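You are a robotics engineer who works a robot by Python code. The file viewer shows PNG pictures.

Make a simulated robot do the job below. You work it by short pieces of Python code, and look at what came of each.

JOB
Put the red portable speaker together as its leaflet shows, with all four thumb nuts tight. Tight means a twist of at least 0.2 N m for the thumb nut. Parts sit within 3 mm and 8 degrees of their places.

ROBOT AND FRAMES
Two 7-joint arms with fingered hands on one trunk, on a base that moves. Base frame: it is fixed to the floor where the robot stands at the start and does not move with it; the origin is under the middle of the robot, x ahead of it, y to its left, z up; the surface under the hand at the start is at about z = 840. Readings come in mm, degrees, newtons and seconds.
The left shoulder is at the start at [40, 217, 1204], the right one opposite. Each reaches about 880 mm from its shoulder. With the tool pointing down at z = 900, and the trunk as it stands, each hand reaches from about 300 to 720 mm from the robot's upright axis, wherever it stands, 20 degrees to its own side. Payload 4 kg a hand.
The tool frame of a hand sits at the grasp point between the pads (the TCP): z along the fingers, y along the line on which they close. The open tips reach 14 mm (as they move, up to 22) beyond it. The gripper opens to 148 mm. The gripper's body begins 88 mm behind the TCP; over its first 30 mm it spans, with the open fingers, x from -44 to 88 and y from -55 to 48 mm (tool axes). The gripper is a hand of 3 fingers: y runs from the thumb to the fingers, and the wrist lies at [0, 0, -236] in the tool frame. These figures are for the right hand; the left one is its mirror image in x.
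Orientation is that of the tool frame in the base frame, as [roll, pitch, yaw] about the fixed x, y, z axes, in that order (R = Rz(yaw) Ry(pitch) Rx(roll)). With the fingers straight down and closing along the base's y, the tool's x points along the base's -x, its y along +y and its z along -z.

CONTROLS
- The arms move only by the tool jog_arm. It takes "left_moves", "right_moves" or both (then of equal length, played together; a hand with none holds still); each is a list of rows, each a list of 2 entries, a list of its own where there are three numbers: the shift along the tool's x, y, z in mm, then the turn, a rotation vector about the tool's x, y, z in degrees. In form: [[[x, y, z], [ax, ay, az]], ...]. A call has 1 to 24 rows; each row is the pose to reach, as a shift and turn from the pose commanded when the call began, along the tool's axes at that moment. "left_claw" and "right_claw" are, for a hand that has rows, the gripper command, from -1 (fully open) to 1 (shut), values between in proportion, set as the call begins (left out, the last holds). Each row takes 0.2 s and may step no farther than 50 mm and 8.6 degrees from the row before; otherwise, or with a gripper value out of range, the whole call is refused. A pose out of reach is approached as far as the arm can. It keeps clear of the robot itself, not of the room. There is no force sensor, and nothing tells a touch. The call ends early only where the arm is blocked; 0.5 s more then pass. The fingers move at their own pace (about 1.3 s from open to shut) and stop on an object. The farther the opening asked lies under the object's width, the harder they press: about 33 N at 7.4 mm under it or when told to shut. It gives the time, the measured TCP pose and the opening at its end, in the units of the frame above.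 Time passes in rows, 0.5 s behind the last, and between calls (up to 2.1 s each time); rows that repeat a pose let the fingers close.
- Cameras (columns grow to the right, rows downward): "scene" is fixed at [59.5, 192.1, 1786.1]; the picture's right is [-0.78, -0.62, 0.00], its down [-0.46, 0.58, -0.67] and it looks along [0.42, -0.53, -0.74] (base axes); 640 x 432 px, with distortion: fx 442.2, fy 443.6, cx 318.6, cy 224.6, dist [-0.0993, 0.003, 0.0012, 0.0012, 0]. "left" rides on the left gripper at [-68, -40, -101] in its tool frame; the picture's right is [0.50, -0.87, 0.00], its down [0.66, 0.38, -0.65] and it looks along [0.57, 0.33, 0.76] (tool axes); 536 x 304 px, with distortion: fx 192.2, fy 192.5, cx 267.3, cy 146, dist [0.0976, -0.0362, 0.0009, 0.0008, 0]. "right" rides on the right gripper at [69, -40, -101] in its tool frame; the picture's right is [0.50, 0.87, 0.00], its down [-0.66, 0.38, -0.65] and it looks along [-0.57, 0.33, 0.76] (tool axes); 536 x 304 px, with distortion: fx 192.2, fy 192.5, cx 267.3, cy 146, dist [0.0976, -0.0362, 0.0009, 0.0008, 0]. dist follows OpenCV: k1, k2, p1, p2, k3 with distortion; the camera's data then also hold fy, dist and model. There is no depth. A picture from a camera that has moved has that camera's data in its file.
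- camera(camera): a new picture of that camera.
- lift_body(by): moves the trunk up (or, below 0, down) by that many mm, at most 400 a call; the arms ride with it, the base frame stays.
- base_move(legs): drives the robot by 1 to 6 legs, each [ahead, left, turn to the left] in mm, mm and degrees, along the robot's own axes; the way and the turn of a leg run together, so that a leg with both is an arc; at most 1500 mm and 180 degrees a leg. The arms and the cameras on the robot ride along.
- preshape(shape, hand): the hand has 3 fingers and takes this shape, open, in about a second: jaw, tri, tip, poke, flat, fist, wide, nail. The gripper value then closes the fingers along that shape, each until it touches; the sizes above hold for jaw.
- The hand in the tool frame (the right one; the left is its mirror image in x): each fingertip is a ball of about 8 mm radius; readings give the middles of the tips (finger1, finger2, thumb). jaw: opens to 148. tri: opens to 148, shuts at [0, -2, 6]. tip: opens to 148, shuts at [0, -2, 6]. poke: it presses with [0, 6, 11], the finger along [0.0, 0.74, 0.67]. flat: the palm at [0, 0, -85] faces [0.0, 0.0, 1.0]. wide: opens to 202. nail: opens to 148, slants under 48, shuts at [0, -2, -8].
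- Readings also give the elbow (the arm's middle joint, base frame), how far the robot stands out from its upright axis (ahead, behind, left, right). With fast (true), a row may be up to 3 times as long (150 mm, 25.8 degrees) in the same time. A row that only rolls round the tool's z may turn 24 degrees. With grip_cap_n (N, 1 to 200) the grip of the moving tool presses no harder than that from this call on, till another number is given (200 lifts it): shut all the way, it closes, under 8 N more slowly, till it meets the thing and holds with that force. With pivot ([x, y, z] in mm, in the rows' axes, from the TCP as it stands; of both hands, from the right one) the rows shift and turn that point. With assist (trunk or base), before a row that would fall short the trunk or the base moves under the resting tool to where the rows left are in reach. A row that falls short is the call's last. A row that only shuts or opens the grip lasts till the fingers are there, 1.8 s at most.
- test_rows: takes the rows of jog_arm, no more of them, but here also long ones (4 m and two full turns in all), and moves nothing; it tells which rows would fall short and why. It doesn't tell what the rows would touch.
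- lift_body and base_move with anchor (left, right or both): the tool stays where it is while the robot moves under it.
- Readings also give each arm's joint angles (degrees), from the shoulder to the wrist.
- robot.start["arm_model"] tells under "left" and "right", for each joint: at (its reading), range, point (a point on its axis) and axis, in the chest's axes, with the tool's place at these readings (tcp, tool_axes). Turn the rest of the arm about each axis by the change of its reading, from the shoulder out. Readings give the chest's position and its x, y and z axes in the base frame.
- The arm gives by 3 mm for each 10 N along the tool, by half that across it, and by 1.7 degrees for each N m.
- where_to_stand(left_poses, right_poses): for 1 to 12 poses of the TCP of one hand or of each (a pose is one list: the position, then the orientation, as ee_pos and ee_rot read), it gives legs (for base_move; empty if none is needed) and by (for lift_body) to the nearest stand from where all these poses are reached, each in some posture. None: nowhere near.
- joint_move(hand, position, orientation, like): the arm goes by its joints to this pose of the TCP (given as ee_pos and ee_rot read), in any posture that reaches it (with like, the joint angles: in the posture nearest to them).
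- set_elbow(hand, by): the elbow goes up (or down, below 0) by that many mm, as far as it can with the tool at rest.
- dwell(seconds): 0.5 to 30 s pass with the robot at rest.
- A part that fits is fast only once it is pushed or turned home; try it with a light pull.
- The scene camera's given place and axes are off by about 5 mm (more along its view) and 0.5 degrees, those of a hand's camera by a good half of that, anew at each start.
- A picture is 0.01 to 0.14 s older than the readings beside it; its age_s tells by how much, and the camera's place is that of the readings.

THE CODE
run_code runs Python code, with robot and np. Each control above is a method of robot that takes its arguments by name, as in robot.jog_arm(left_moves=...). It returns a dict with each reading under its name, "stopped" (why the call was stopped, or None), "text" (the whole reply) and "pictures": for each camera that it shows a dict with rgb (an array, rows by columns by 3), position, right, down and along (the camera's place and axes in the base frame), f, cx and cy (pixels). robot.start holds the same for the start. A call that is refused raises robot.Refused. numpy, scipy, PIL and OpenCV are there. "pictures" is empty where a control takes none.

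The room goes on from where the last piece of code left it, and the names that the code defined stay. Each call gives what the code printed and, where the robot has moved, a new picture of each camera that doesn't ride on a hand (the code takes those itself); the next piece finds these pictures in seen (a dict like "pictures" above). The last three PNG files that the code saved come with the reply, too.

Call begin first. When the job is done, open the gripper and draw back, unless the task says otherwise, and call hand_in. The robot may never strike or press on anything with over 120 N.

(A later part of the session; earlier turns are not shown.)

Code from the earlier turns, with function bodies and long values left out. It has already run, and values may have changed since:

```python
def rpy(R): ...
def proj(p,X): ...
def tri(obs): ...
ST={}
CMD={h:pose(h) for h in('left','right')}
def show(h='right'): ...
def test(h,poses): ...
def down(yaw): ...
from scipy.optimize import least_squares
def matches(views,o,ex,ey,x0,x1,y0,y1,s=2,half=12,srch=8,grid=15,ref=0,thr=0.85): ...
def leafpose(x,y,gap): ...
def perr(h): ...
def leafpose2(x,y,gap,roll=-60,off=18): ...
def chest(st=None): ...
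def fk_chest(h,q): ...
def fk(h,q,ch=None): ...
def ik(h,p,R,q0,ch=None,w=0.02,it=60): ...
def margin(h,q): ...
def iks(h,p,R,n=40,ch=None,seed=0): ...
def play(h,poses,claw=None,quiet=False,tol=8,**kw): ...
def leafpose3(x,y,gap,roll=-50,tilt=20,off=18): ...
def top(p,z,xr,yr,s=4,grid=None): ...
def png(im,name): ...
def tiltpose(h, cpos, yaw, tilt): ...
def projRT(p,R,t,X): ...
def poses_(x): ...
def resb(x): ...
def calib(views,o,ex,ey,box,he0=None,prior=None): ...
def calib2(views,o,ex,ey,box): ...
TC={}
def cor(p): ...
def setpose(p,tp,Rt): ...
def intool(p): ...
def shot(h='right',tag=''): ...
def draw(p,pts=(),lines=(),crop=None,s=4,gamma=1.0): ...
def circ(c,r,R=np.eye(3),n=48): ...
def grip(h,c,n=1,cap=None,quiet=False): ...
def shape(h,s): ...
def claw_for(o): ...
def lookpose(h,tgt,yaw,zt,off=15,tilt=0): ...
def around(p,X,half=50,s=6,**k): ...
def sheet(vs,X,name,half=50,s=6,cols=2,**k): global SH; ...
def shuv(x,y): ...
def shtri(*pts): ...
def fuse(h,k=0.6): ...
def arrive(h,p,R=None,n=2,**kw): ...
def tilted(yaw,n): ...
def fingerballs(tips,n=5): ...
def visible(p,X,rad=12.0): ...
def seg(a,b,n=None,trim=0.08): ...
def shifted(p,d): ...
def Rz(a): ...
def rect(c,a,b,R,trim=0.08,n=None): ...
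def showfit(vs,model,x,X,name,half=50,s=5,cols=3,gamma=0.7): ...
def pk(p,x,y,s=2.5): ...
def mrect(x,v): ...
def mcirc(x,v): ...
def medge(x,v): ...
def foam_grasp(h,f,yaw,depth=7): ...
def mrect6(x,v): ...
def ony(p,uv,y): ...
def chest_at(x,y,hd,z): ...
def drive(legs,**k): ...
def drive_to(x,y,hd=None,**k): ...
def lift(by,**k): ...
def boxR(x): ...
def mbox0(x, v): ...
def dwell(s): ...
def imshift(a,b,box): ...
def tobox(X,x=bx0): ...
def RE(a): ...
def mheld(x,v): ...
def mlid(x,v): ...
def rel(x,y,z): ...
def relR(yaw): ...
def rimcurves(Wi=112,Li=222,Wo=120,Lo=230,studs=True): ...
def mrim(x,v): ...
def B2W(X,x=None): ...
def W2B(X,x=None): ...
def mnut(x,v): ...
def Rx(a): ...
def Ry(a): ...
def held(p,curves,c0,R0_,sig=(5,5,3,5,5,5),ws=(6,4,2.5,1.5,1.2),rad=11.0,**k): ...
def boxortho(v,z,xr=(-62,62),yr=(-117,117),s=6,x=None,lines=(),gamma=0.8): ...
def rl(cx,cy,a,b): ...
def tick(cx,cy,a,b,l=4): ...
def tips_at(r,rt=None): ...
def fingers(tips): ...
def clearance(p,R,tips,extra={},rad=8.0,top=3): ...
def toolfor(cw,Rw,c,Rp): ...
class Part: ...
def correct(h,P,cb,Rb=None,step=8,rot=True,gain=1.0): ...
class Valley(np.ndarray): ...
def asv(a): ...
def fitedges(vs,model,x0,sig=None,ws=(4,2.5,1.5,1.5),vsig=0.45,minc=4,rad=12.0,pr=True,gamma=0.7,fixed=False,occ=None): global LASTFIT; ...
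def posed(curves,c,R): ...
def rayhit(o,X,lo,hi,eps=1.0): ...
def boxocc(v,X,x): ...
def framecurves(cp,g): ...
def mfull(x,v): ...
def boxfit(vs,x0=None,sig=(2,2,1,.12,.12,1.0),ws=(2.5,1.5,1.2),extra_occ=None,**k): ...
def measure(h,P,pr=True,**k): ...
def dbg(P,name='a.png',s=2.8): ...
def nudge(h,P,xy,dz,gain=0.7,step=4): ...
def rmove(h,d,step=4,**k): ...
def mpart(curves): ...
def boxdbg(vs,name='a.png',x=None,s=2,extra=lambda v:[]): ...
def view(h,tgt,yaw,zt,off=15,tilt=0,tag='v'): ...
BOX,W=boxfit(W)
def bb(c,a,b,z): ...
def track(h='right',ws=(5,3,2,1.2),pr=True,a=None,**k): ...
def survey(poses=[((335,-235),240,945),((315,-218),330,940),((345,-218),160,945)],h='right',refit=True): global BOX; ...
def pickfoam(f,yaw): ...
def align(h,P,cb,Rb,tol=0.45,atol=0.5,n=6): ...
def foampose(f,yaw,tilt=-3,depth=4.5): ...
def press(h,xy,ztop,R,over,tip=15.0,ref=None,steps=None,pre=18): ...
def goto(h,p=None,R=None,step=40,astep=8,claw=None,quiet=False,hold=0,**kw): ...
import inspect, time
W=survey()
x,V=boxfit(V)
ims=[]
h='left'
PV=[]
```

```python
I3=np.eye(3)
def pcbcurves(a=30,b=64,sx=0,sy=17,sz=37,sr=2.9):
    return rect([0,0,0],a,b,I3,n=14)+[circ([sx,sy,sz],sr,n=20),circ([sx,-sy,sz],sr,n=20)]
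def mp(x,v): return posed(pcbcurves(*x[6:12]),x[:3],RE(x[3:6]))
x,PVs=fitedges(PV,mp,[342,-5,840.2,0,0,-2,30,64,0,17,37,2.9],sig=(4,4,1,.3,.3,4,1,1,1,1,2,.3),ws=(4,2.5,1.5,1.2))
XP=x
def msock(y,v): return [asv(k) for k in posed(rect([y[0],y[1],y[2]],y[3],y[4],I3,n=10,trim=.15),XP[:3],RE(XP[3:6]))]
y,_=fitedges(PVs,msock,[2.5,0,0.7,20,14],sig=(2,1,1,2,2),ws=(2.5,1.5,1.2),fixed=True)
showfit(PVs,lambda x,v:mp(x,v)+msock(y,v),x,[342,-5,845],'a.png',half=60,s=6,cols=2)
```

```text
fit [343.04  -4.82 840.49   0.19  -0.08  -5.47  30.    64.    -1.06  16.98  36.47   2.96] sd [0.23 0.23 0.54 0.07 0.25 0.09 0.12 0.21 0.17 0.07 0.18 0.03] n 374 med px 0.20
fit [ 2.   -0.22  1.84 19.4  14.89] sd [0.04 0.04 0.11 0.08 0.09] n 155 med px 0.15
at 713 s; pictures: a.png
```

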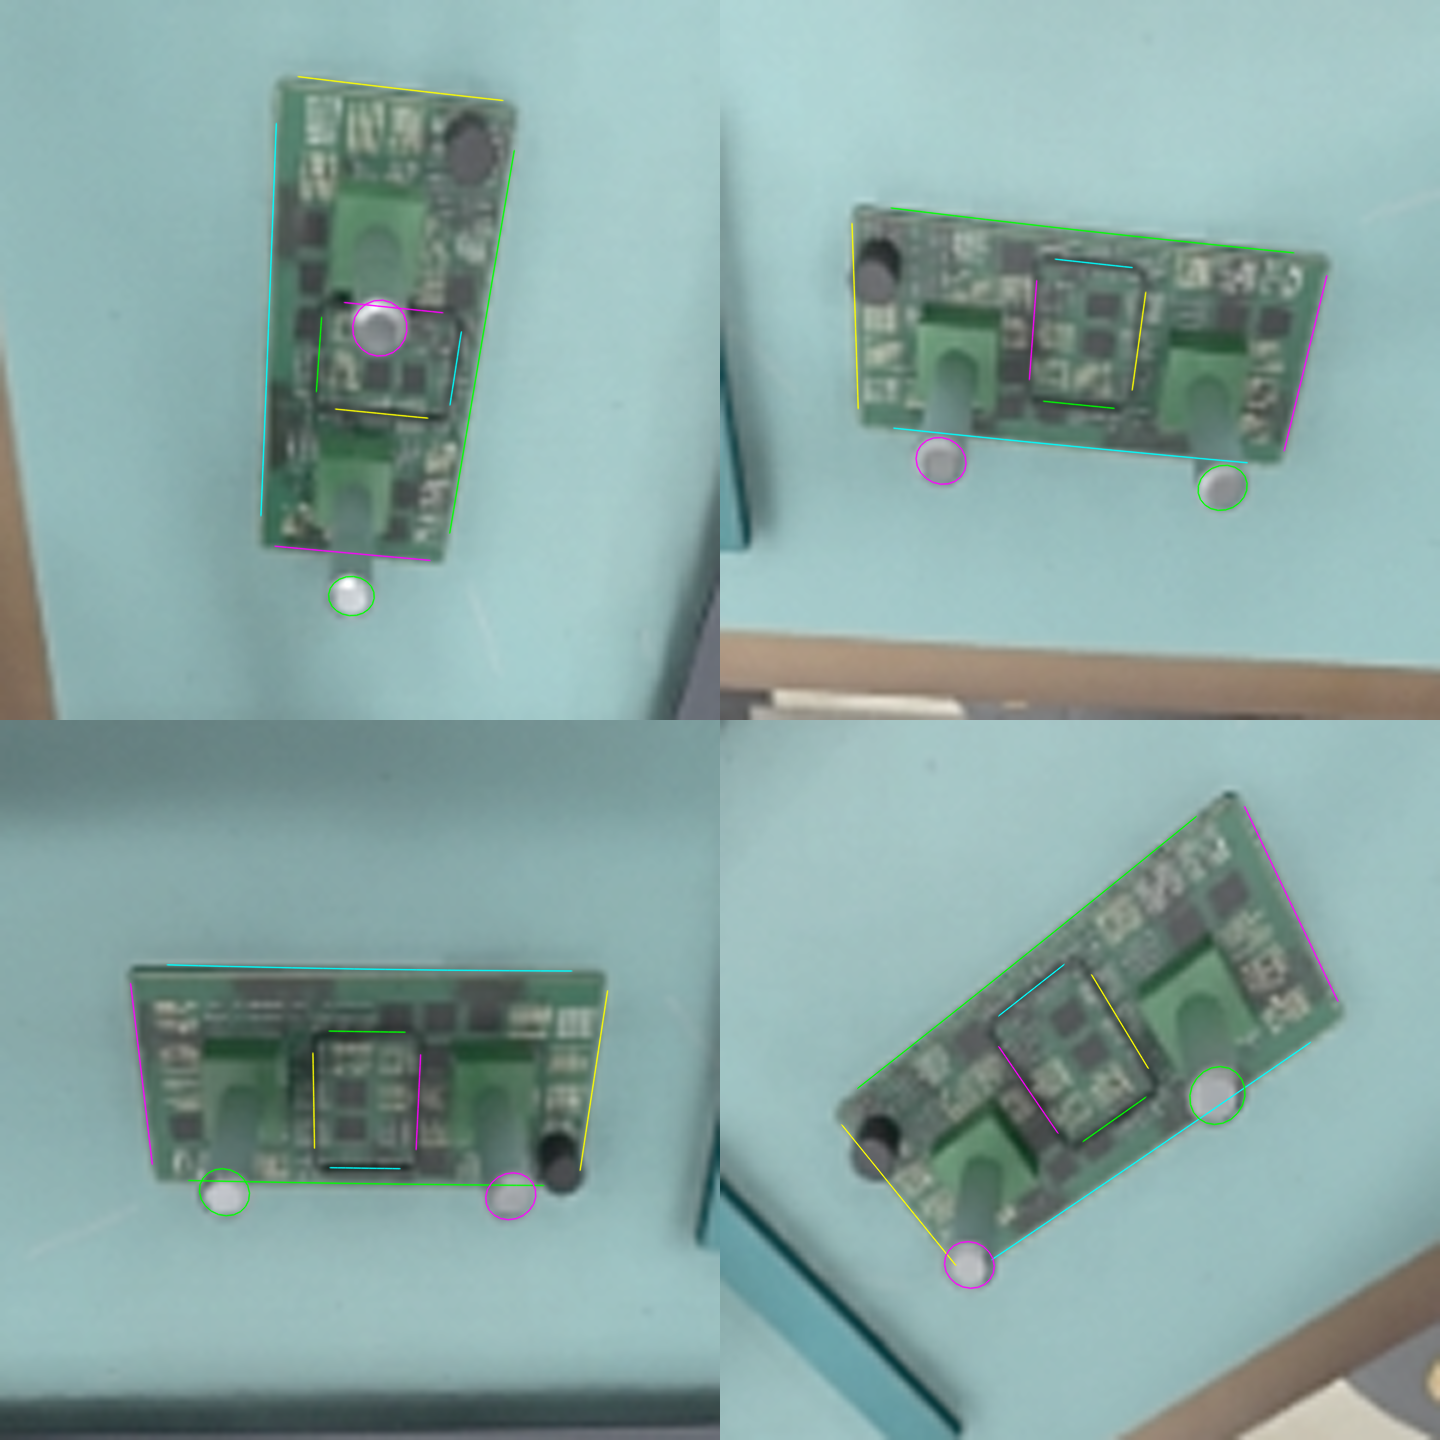

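```python
h='left'
PCBC=pcbcurves(30,64,-1.06,17,36.5,2.95)
Rw=RE(XP[3:6]);sh=XP[:3]+Rw@[-1.06,-17,36.5];print(sh)
R=down(-60+XP[5])
goto(h,sh+[0,0,40],R,quiet=True);grip(h,claw_for(26),n=3,cap=6)
a=arrive(h,sh+[0,0,16],R,n=1,step=15)
x,_=fitedges([a],lambda x,v:posed(PCBC,x[:3],RE(x[3:6])),XP[:6],sig=(2,2,.3,.1,.1,1),ws=(3,2,1.2))
d=x[:3]-XP[:3];print(d)
goto(h,CMD[h][0]+[d[0]-(a['tp']-sh)[0],d[1]-(a['tp']-sh)[1],-17],step=6,quiet=True)
a=shot(h);png(draw(a,lines=posed(PCBC,x[:3],RE(x[3:6])),crop=(148,10,388,230),s=4,gamma=.7),'a.png')
c0=(x[:3]-a['tp'])@a['tR'];R0p=a['tR'].T@RE(x[3:6]);c,Rp,im=held(a,PCBC,c0,R0p,sig=(2,2,.5,.2,.2,1),ws=(3,2,1.2));print('shaft in tool',c+Rp@[-1.06,-17,36.5])
```

```text
[340.3 -21.8 876.9]
left jaw claw 0.649 open 26.3 [[-18.2, 11.6, 6.6], [18.3, 11.0, 5.8], [-0.2, -20.9, 6.3]]
arrive left [341.3 -21.5 892.7] err [ 1.   0.2 -0.2] [ 0.1 -0.4 -0.2] q [  82.   38.  -92.  120. -132.  105.   75.]
fit [343.64  -4.62 840.59   0.16  -0.13  -5.81] sd [0.07 0.08 0.2  0.08 0.09 0.2 ] n 86 med px 0.23
[0.6 0.2 0.1]
fit [-14.41  -9.58  34.64  -0.11   0.07  -0.8 ] sd [0.09 0.09 0.21 0.13 0.12 0.23] n 77 med px 0.31
shaft in tool [-0.1 -0.4 -1.9]
at 723 s; pictures: scene, a.png
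```

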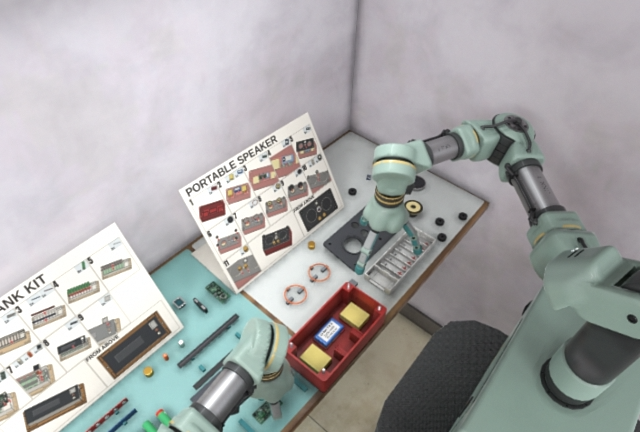

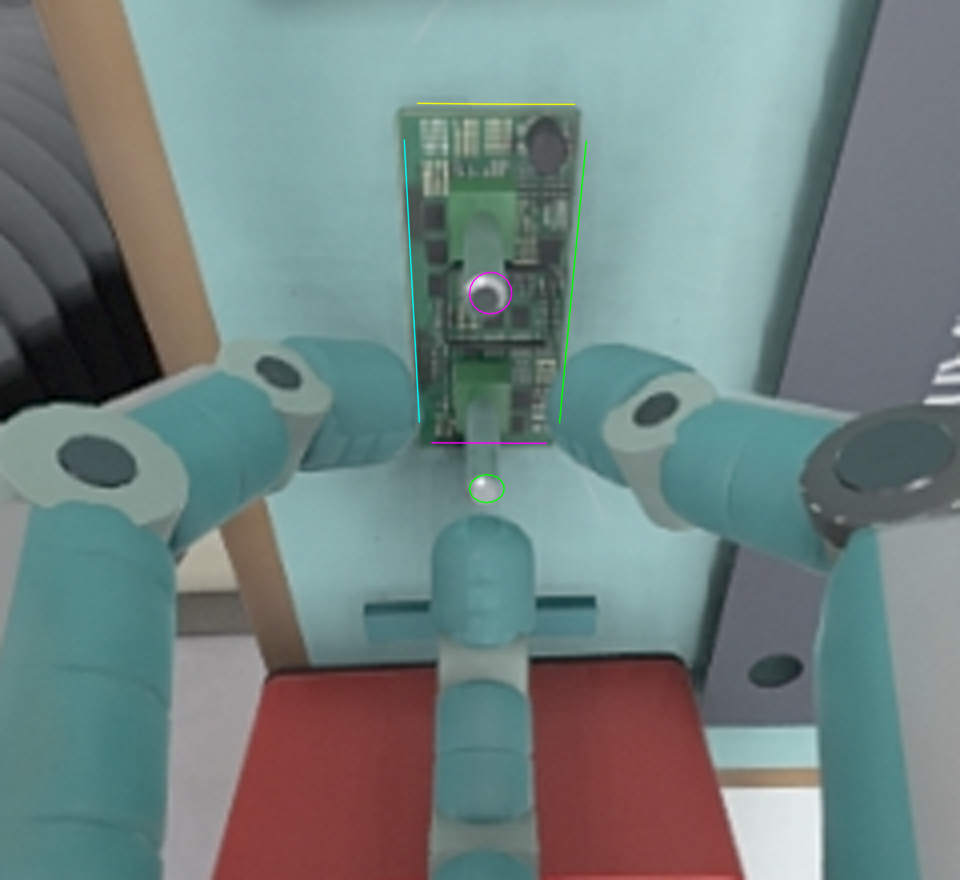

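```python
grip(h,1,n=3,cap=6);grip(h,1,n=2,cap=15)
goto(h,CMD[h][0]+[0,0,16],step=6,quiet=True);goto(h,CMD[h][0]+[0,0,80],step=20,quiet=True)
a=shot(h);c,Rp,im=held(a,PCBC,c,Rp,sig=(3,3,2,4,4,5),ws=(5,3,2,1.2));png(im,'a.png')
print(rpy(a['tR']@Rp),'shaft in tool',c+Rp@[-1.06,-17,36.5],ST['left_opening'])
```

```text
left jaw claw 1 open 3.2 [[-8.8, 5.1, 5.2], [5.8, 3.7, 5.7], [0.4, -8.7, 5.8]]
left jaw claw 1 open 2.2 [[-8.8, 5.1, 5.2], [4.8, 3.1, 4.6], [0.0, -7.4, 5.2]]
fit [-15.55  -8.22  36.01   0.59   0.55   1.81] sd [0.09 0.08 0.35 0.2  0.24 0.21] n 62 med px 0.13
[-0.1 -0.9 -6.9] shaft in tool [-1.9  1.8 -0.6] 2.2
at 728 s; pictures: scene, a.png
```

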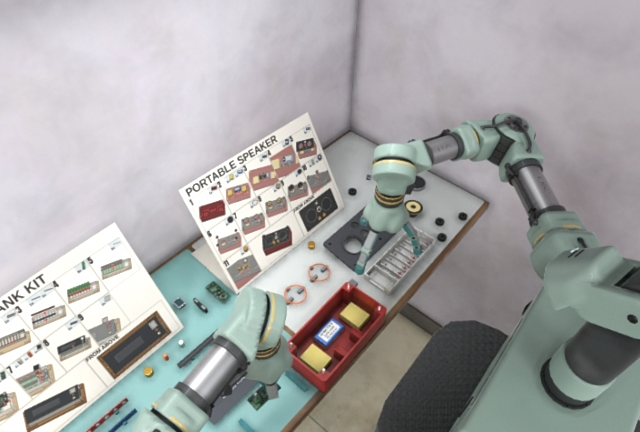

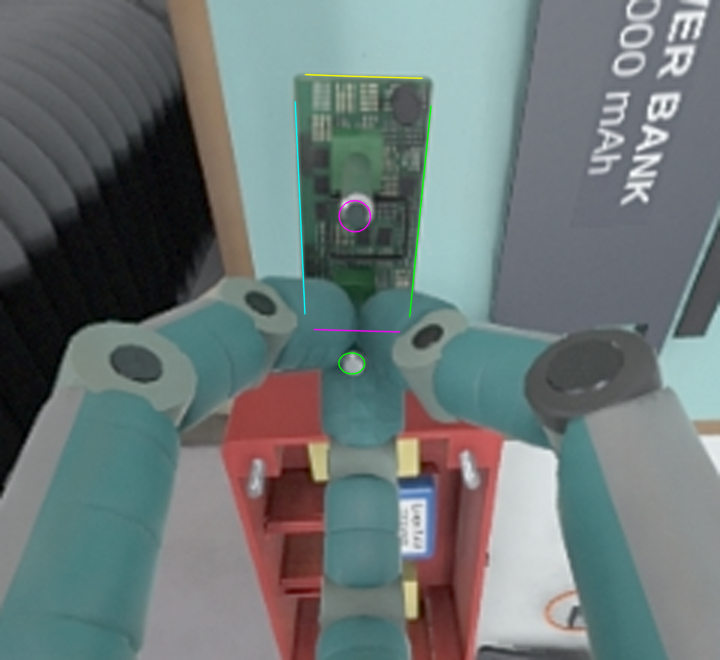

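```python
P=Part();P.curves=PCBC;P.c=c;P.R=Rp;P.box=([-15,-32,-2],[15,32,8]);P.sig=(2,2,1,1.5,1.5,2)
Rb=RE(BOX[3:6])
p,R=toolfor(B2W([-35,0,38]),Rb,P.c,P.R)
goto(h,[CMD[h][0][0],CMD[h][0][1],p[2]],quiet=True)
print(test(h,p,R) if False else '');goto(h,p,R,step=25)
p,R=toolfor(B2W([-35,0,12]),Rb,P.c,P.R);goto(h,p,R,step=10,quiet=True)
measure(h,P);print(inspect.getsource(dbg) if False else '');dbg(P)
```

```text
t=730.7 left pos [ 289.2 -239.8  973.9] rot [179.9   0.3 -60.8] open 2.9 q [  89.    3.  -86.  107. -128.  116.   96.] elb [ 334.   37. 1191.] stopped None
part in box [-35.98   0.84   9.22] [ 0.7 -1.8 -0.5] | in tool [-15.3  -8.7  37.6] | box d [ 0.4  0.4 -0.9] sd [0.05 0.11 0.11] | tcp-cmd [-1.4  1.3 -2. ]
at 733 s; pictures: scene, a.png
```

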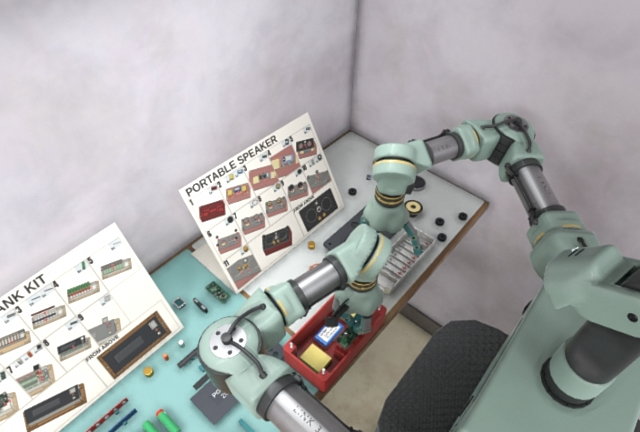

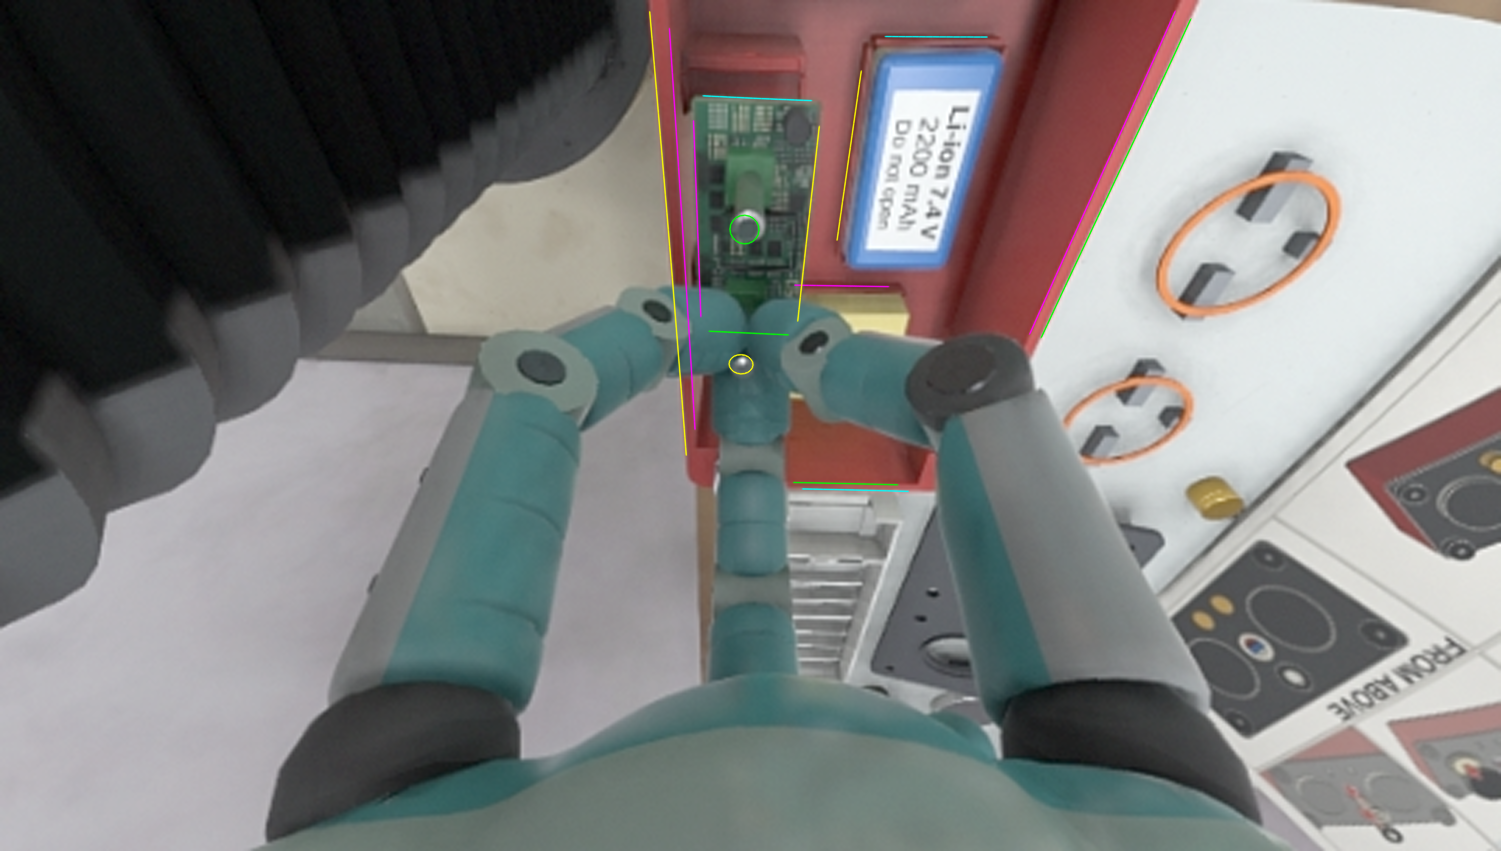

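```python
P.c=c;P.R=Rp;P.sig=(1.5,1.5,.4,.4,.4,2)
measure(h,P)
correct(h,P,[-37.5,0,-6],I3,step=6);measure(h,P)
correct(h,P,[-38.7,0,-13],I3,step=4);measure(h,P)
png(draw(P.a,lines=posed(PCBC,B2W(P.cb,P.xq),RE(P.xq[3:6])@P.Rb)+posed(rect([-39,0,-18],31,65,I3),P.xq[:3],RE(P.xq[3:6])),crop=(198,0,338,160),s=6,gamma=.6),'a.png')
png(draw(P.a,crop=(198,0,338,160),s=6,gamma=.6),'b.png')
```

```text
part in box [-36.08   1.1   10.84] [ 0.2 -1.4 -0.3] | in tool [-15.6  -8.8  36. ] | box d [ 0.3  0.4 -0.8] sd [0.05 0.11 0.11] | tcp-cmd [-1.4  1.3 -2. ]
part in box [-37.02  -0.93  -5.05] [ 0.4 -0.2  0.5] | in tool [-15.5  -8.7  36. ] | box d [ 1.5 -1.   0.6] sd [0.05 0.33 0.1 ] | tcp-cmd [ 0.2 -1.   0.3]
part in box [-38.5    0.41 -13.62] [-0.2  0.9 -0.3] | in tool [-15.5  -8.2  36.4] | box d [ 0.4 -1.3  0.2] sd [0.05 0.36 0.09] | tcp-cmd [-0.  -0.9 -0.3]
at 735 s; pictures: scene, a.png, b.png
```

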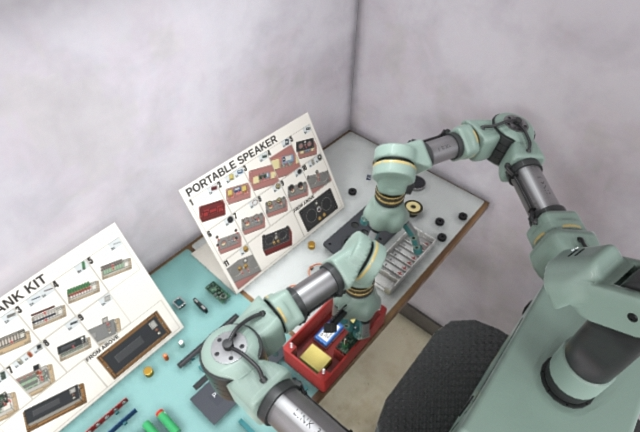

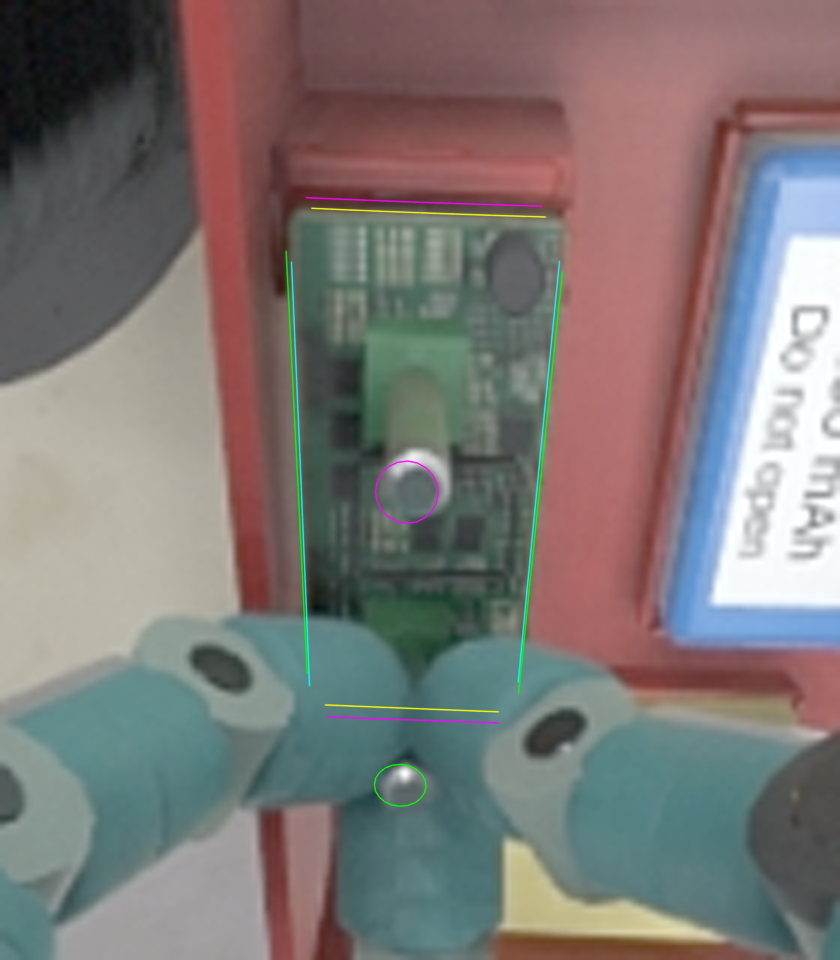

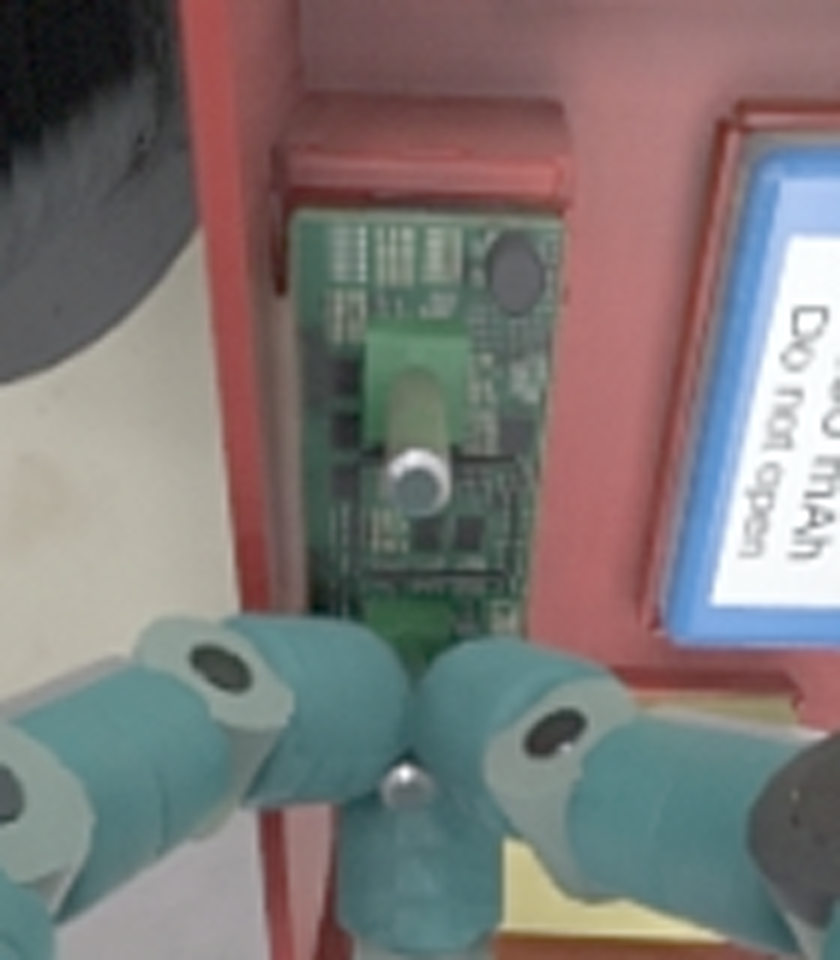

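```python
def cpx(u,v,crop,s): return np.array([crop[0]+(u+.5)/s-.5,crop[1]+(v+.5)/s-.5])
def ptfit(a,pts,uv,c0,R0_,sig=(3,3,1,1,1,3)):
    pt=intool(a)
    f=lambda x: np.r_[((proj(pt,x[:3]+np.array(pts,float)@(RE(x[3:6])@R0_).T)-uv)/0.4).ravel(),(x-np.r_[c0,0,0,0])/sig]
    r=least_squares(f,np.r_[c0,0,0,0]);print('res',r.fun[:2*len(pts)].round(1)*.4);return r.x[:3],RE(r.x[3:6])@R0_
cr=(198,0,338,160)
uv=np.array([cpx(418,481,cr,6),cpx(405,787,cr,6),cpx(291,208,cr,6),cpx(567,216,cr,6)])
c1,R1_=ptfit(P.a,[[-1.06,17,36.2],[-1.06,-17,36.2],[-15,32,0],[15,32,0]],uv,c,Rp,sig=(3,3,1.5,2,2,3))
print(c1,c,rpy(R1_@Rp.T))
P.c,P.R=c1,R1_
P.c,P.R,im=held(P.a,PCBC,c1,R1_,sig=(1,1,.5,.5,.5,1),ws=(1.2,1.0))
cw=P.a['tp']+P.a['tR']@P.c;P.cb=W2B(cw,P.xq);P.Rb=RE(P.xq[3:6]).T@P.a['tR']@P.R;print(P.cb,rpy(P.Rb))
png(draw(P.a,lines=posed(PCBC,B2W(P.cb,P.xq),RE(P.xq[3:6])@P.Rb),crop=cr,s=6,gamma=.6),'a.png')
```

```text
res [-0.2  0.1  0.2 -0.3 -0.3 -0.2  0.3  0.3]
[-15.6  -8.2  35. ] [-15.5  -8.2  36. ] [-1.7  1.   0.5]
fit [-15.6   -8.3   34.68  -0.03  -0.07  -0.06] sd [0.09 0.09 0.27 0.16 0.17 0.18] n 68 med px 0.21
[-38.4   0.5 -11.9] [-2.   2.4 -0.6]
at 735 s; pictures: a.png
```

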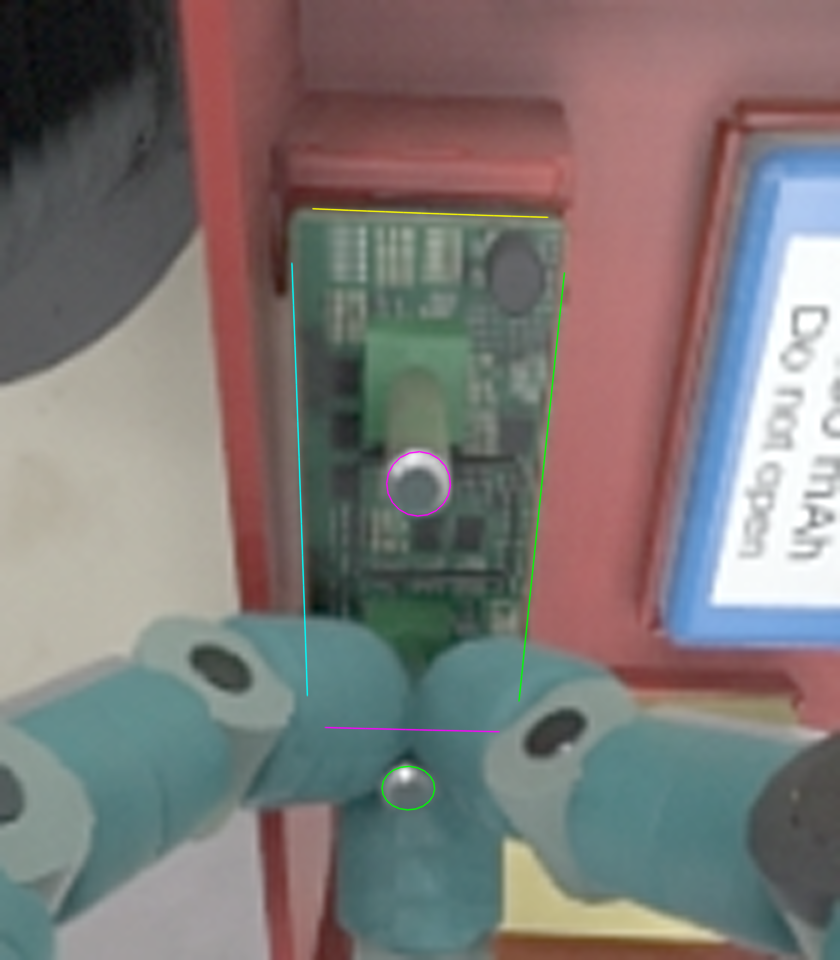

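```python
def measure2(h,P,ws=(1.5,1.2,1.0),pr=True,**k):
    a=shot(h,'servo')
    P.c,P.R,P.im=held(a,P.curves,P.c,P.R,sig=P.sig,ws=ws,pr=False,**k)
    cw=a['tp']+a['tR']@P.c;Rw=a['tR']@P.R
    eo=(lambda v,X: rayhit((v['position']-cw)@Rw,(X-cw)@Rw,np.array(P.box[0])-2,np.array(P.box[1])+2,eps=-2)) if hasattr(P,'box') else None
    xq,_=boxfit([a],pr=False,extra_occ=eo)
    P.a=a;P.xq=xq;P.cb=W2B(cw,xq);P.Rb=RE(xq[3:6]).T@Rw
    if pr: print('part in box',np.array2string(P.cb,precision=2),rpy(P.Rb),'| in tool',P.c,'| box d',xq[:3]-BOX[:3],'| tcp-cmd',a['tp']-CMD[h][0])
def pim(P,cr=(198,0,338,160),s=5): return draw(P.a,lines=posed(P.curves,B2W(P.cb,P.xq),RE(P.xq[3:6])@P.Rb),crop=cr,s=s,gamma=.6)
P.sig=(1.5,1.5,1,1,1,2)
correct(h,P,[-39,0,-14.5],I3,step=3);measure2(h,P);i1=pim(P)
nudge(h,P,[-39,0],-2);measure2(h,P);i2=pim(P)
png(np.hstack([i1,i2]),'a.png')
```

```text
part in box [-40.23  -0.92 -14.69] [-0.3 -0.4 -0.3] | in tool [-15.6  -8.1  34.5] | box d [ 1.2 -0.1 -0.2] | tcp-cmd [-0.2 -0.2 -0.9]
part in box [-39.48  -0.72 -16.05] [-0.9  0.2  0.1] | in tool [-15.4  -8.2  34.4] | box d [ 0.  -0.3 -0.5] | tcp-cmd [-1.7 -0.7 -0.7]
at 737 s; pictures: scene, a.png
```

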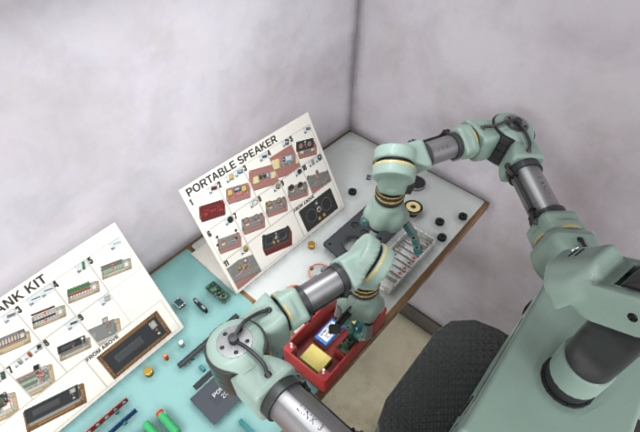

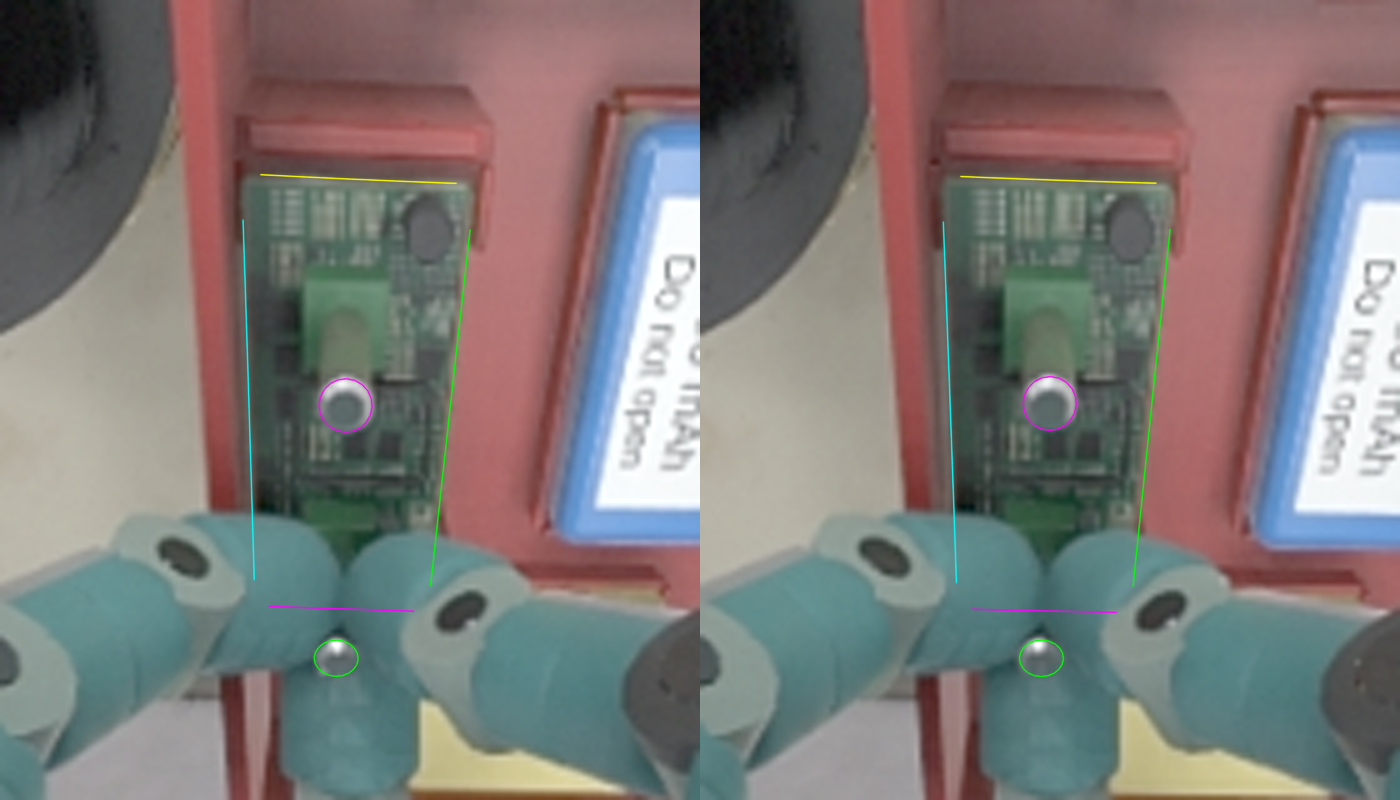

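```python
ims=[]
for i in range(3):
    nudge(h,P,[-39,0],-2,gain=0.7 if i==0 else 0.3);measure2(h,P);ims.append(pim(P,s=4))
png(np.hstack(ims),'a.png')
```

```text
part in box [-39.06   0.43 -19.1 ] [-1.3  0.2  0.1] | in tool [-15.1  -7.9  34.6] | box d [ 0.4 -0.9 -0.3] | tcp-cmd [-1.1 -0.2 -1.4]
part in box [-38.81  -0.28 -20.78] [-0.6  0.3 -0. ] | in tool [-15.4  -8.   34.5] | box d [ 0.9 -0.1  0.1] | tcp-cmd [-0.4 -0.4 -0.9]
part in box [-38.92   0.84 -20.42] [ 0.6  0.2 -0.1] | in tool [-16.3  -8.6  33.2] | box d [ 1.5 -0.3  0.1] | tcp-cmd [ 0.2 -0.6  0.3]
at 739 s; pictures: scene, a.png
```

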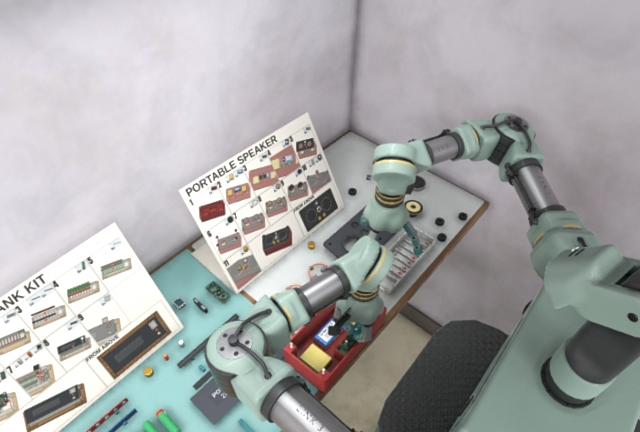

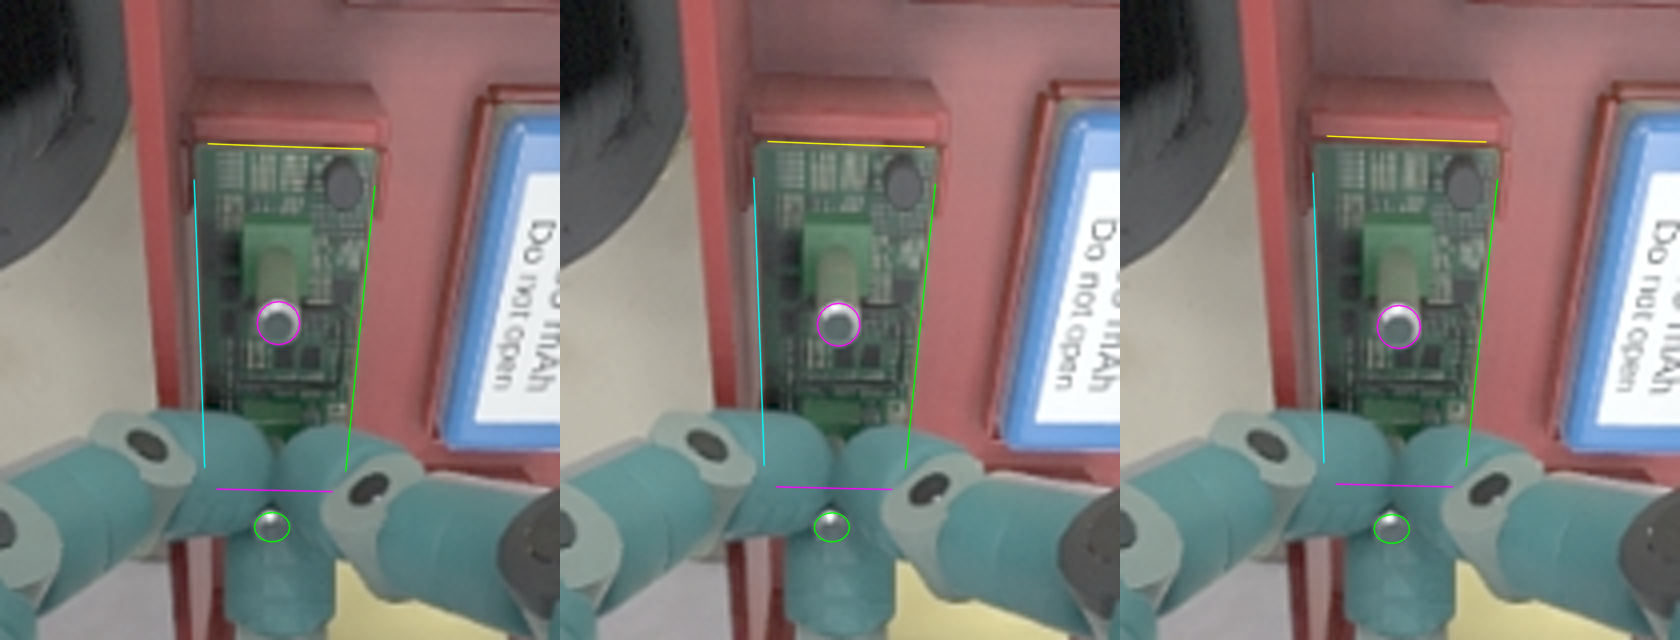

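```python
for i in range(2):
    rmove(h,[0,0,-1.5]);a=shot(h);print(W2B(a['tp']),a['tp']-CMD[h][0],a['tips'].tolist())
i1=draw(a,crop=(198,0,338,160),s=4,gamma=.6)
rmove(h,[0,0,3]);grip(h,claw_for(22),n=3);rmove(h,[0,0,25],step=8);grip(h,-1,n=2)
V=[view(h,B2W([-39,0,0])[:2],yaw,935,off,tag='pcb3') for yaw,off in [(-62,25),(-150,15),(20,25)]]
x,V=boxfit(V);print(x[:6]-BOX[:6]);BOX=x
xp,_=fitedges(V,mpart(PCBC),[-39,0,-21.3,0,0,0],sig=(2,2,2,2,2,2),ws=(2,1.5,1.2),fixed=True,occ=lambda v,X,x:boxocc(v,X,BOX))
showfit(V,mpart(PCBC),xp,B2W([-39,0,-10]),'a.png',half=55,s=5)
```

```text
[-36.3 -18.8  12.1] [ 0.1 -0.7  1.5] [[-8.6, 4.9, 4.5], [4.9, 4.3, 4.9], [0.2, -6.3, 4.6]]
[-37.2 -18.7  11.1] [-0.8 -0.5  2. ] [[-8.6, 4.9, 4.5], [4.9, 4.3, 4.9], [0.1, -6.6, 3.8]]
left jaw claw 0.703 open 24.2 [[-17.0, 8.9, 5.3], [16.2, 8.4, 4.7], [-0.2, -17.7, 4.7]]
left jaw claw -1 open 147.9 [[-70.9, 40.7, 6.5], [70.9, 40.5, 6.4], [0.2, -82.9, 6.0]]
307 [ 287. -168. 1041.] [  86.    2.  -89.  107. -131.  113.   98.]
308 [ 349. -220. 1042.] [  95.    5. -100.  114. -118.   96.   21.]
309 [ 232. -213. 1041.] [ 108.    2. -114.  106.  -99.   75. -171.]
fit [ 325.38 -222.93  902.25    0.11    0.34   -2.13] sd [0.26 0.27 0.26 0.04 0.06 0.03] n 462 med px 0.15
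[ 0.1 -0.3  0.6  0.1  0.3  0.1]
fit [-39.23   0.02 -21.37  -0.24   0.03  -0.1 ] sd [0.05 0.18 0.09 0.28 0.1  0.12] n 166 med px 0.18
at 756 s; pictures: scene, a.png
```

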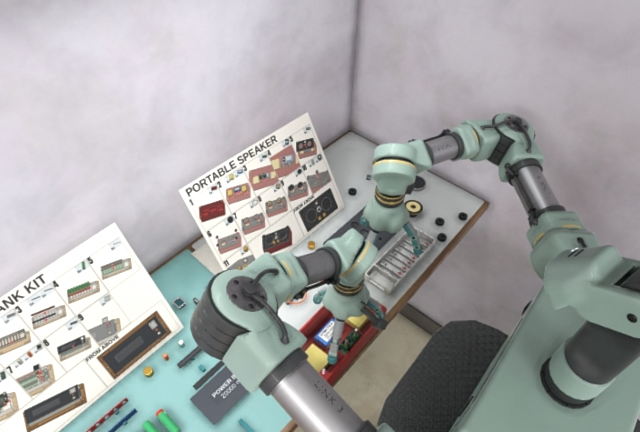

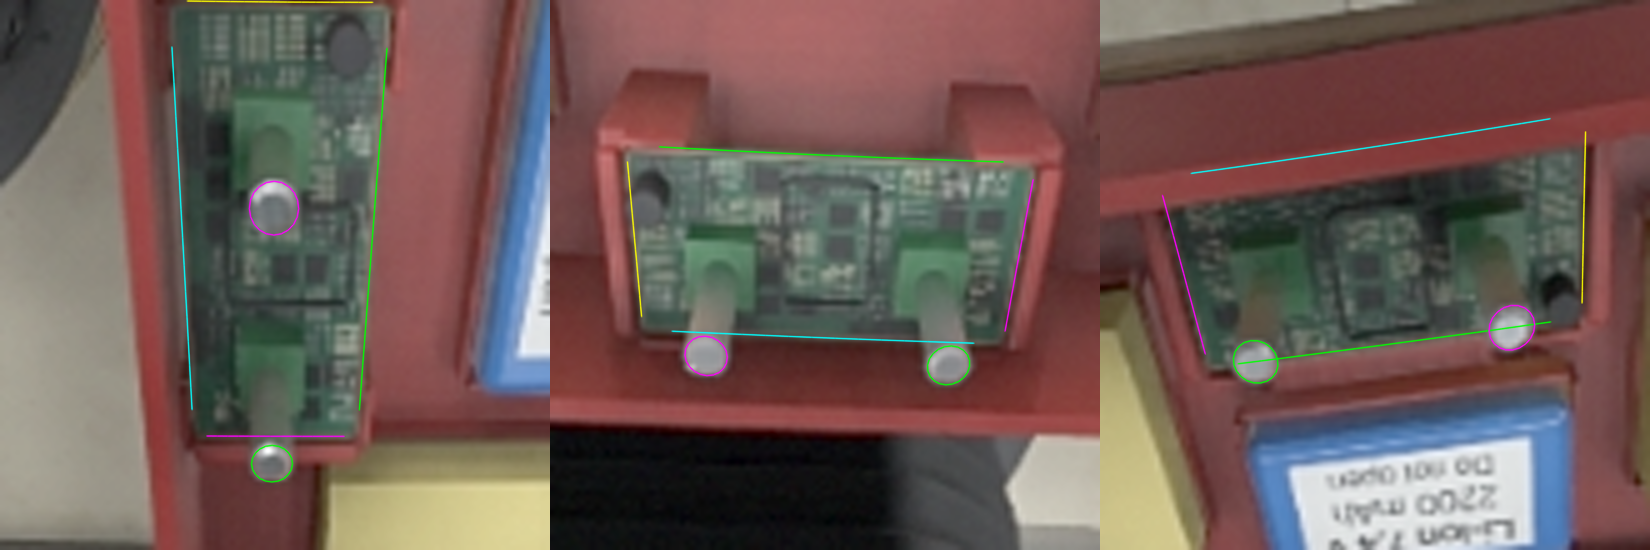

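```python
goto('left',[300,-150,1000],quiet=True)
for yaw,p in [(-60,[310,-80,1010]),(-150,[320,0,1020]),(-230,[325,60,1030]),(-300,[330,100,1040]),(-380,[330,120,1040])][:0]: pass
print(ST['left_joint angles'],rpy(CMD['left'][1]))
goto('left',[330,100,1040],CMD['left'][1],quiet=True)
for k in range(3):
    goto('left',None,Rz(90)@CMD['left'][1],quiet=True);print(np.array(ST['left_joint angles']).round(0),rpy(CMD['left'][1]))
show('right');print(ST['robot x, y, heading'],ST['stands out'])
```

```text
>> ['left hand out of reach, approached as far as the arm can: row 3 (row 3: joint 7 at its end (1 is at the shoulder); short by 34.0 mm and 1.0 degrees)']
!! STOP/SHORT None err [  6.  -25.3 -22.3] [-0.4 -0.6  0.8]
t=757.4 left pos [ 306.  -175.3  977.7] rot [179.4  -0.4  20.8] open 147.9 q [ 116.   10. -115.  115.  -95.   73. -172.] elb [ 301.   81. 1336.] stopped None
Traceback (most recent call last):
  File "code128", line 1, in <module>
    goto('left',[300,-150,1000],quiet=True)
    ~~~~^^^^^^^^^^^^^^^^^^^^^^^^^^^^^^^^^^^
  File "code107", line 11, in goto
    return play(h,ps+[ps[-1]]*hold,claw,quiet,**kw)
  File "code14", line 16, in play
    raise RuntimeError('move fell short')
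RuntimeError: move fell short
at 757 s; pictures: scene
```

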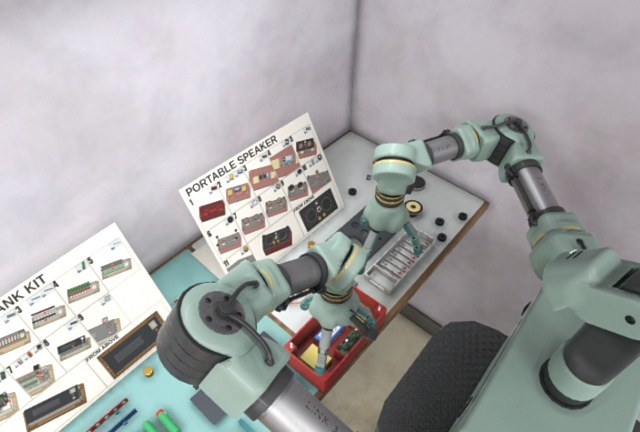

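```python
for k in range(3):
    goto('left',CMD['left'][0]+[5,25,15],Rz(90)@CMD['left'][1],quiet=True);print(np.array(ST['left_joint angles']).round(0),rpy(CMD['left'][1]),ST['left_elbow'])
goto('left',[330,100,1040],down(-70));print(ST['left_elbow'])
show('right');print(ST['robot x, y, heading'],ST['stands out'])
```

```text
[ 116.   14. -112.  116.  -96.   79.  -86.] [179.4  -0.4 110.8] [297.8, 108.0, 1334.8]
[ 115.   19. -109.  117.  -98.   85.   -1.] [ 179.4   -0.4 -159.2] [292.4, 138.6, 1327.2]
[ 113.   25. -104.  118. -100.   91.   84.] [179.4  -0.4 -69.2] [290.5, 174.8, 1314.6]
t=769.4 left pos [ 324.9  101.7 1039.9] rot [-179.8    0.   -69.8] open 147.9 q [ 124.   56. -116.  123. -104.   99.   53.] elb [ 171.  335. 1306.] stopped None
[171.2, 335.3, 1306.5]
t=769.4 right pos [ 339.3 -400.9 1009.8] rot [ 179.9   -0.3 -119.6] open 148.0 q [  99.   50.  -90.  119. -120.  114.   59.] elb [ 200. -645. 1226.] stopped None
[-80.6, -159.9, -1.8] [511.0, 276.0, 576.0, 540.0]
at 769 s; pictures: scene
```

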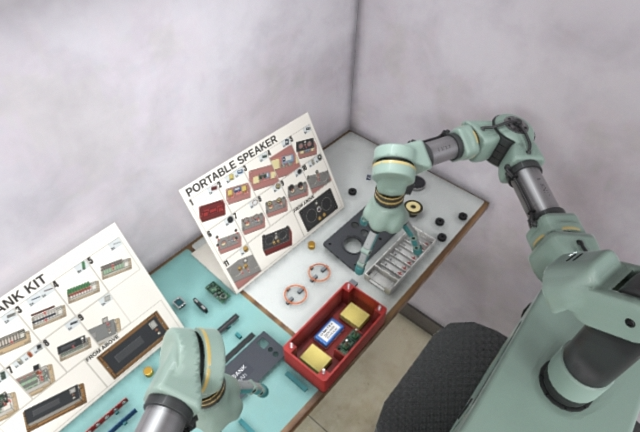

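```python
drive([[0,0,41.8]]);drive_to(-45,-330)
show('right');show('left')
```

```text
base [-80.4, -163.8, 39.7] stands [511.0, 276.0, 575.0, 541.0] None []
base [-45.8, -328.8, 39.9] stands [512.0, 276.0, 576.0, 540.0] None []
t=774.1 right pos [ 429.  -228.8 1008.7] rot [179.9  -0.2 -78.3] open 148.0 q [  99.   50.  -90.  119. -120.  114.   59.] elb [ 485. -504. 1223.] stopped None
t=774.1 left pos [  89.4  141.1 1040. ] rot [-179.8   -0.1  -28.4] open 147.9 q [ 124.   56. -116.  123. -104.   99.   53.] elb [-184.  214. 1304.] stopped None
at 774 s; pictures: scene
```

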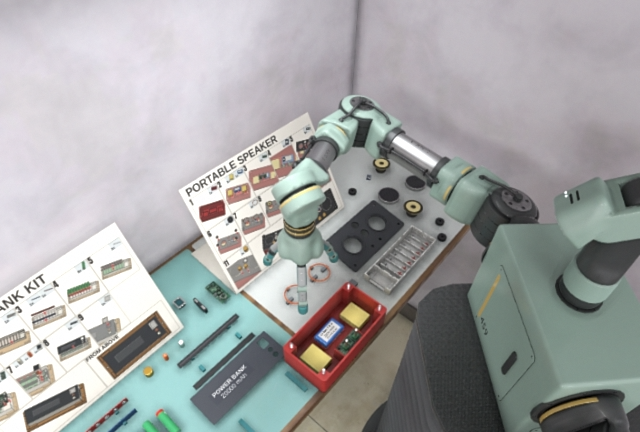

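```python
h='right'
for p in ([420,-450,1000],[460,-620,985],[520,-710,965]):
    goto(h,p,down(270))
a=shot(h);png(draw(a,pts=[[580,-741,843]],s=2.5,gamma=.8),'a.png')
```

```text
t=775.8 right pos [ 418.6 -449.   999.9] rot [-179.9    0.3  -90. ] open 148.0 q [ 101.   90.  -89.  138. -122.  120.   48.] elb [ 382. -726. 1196.] stopped None
t=778.0 right pos [ 457.7 -618.5  983.2] rot [179.9   0.  -89.9] open 148.0 q [  96.  114.  -87.  123. -129.  122.    7.] elb [ 253. -807. 1178.] stopped None
t=779.0 right pos [ 519.  -709.1  963.7] rot [179.8   0.1 -89.9] open 148.0 q [  92.  114.  -88.  100. -128.  114.  -11.] elb [ 254. -809. 1184.] stopped None
at 779 s; pictures: scene, a.png
```

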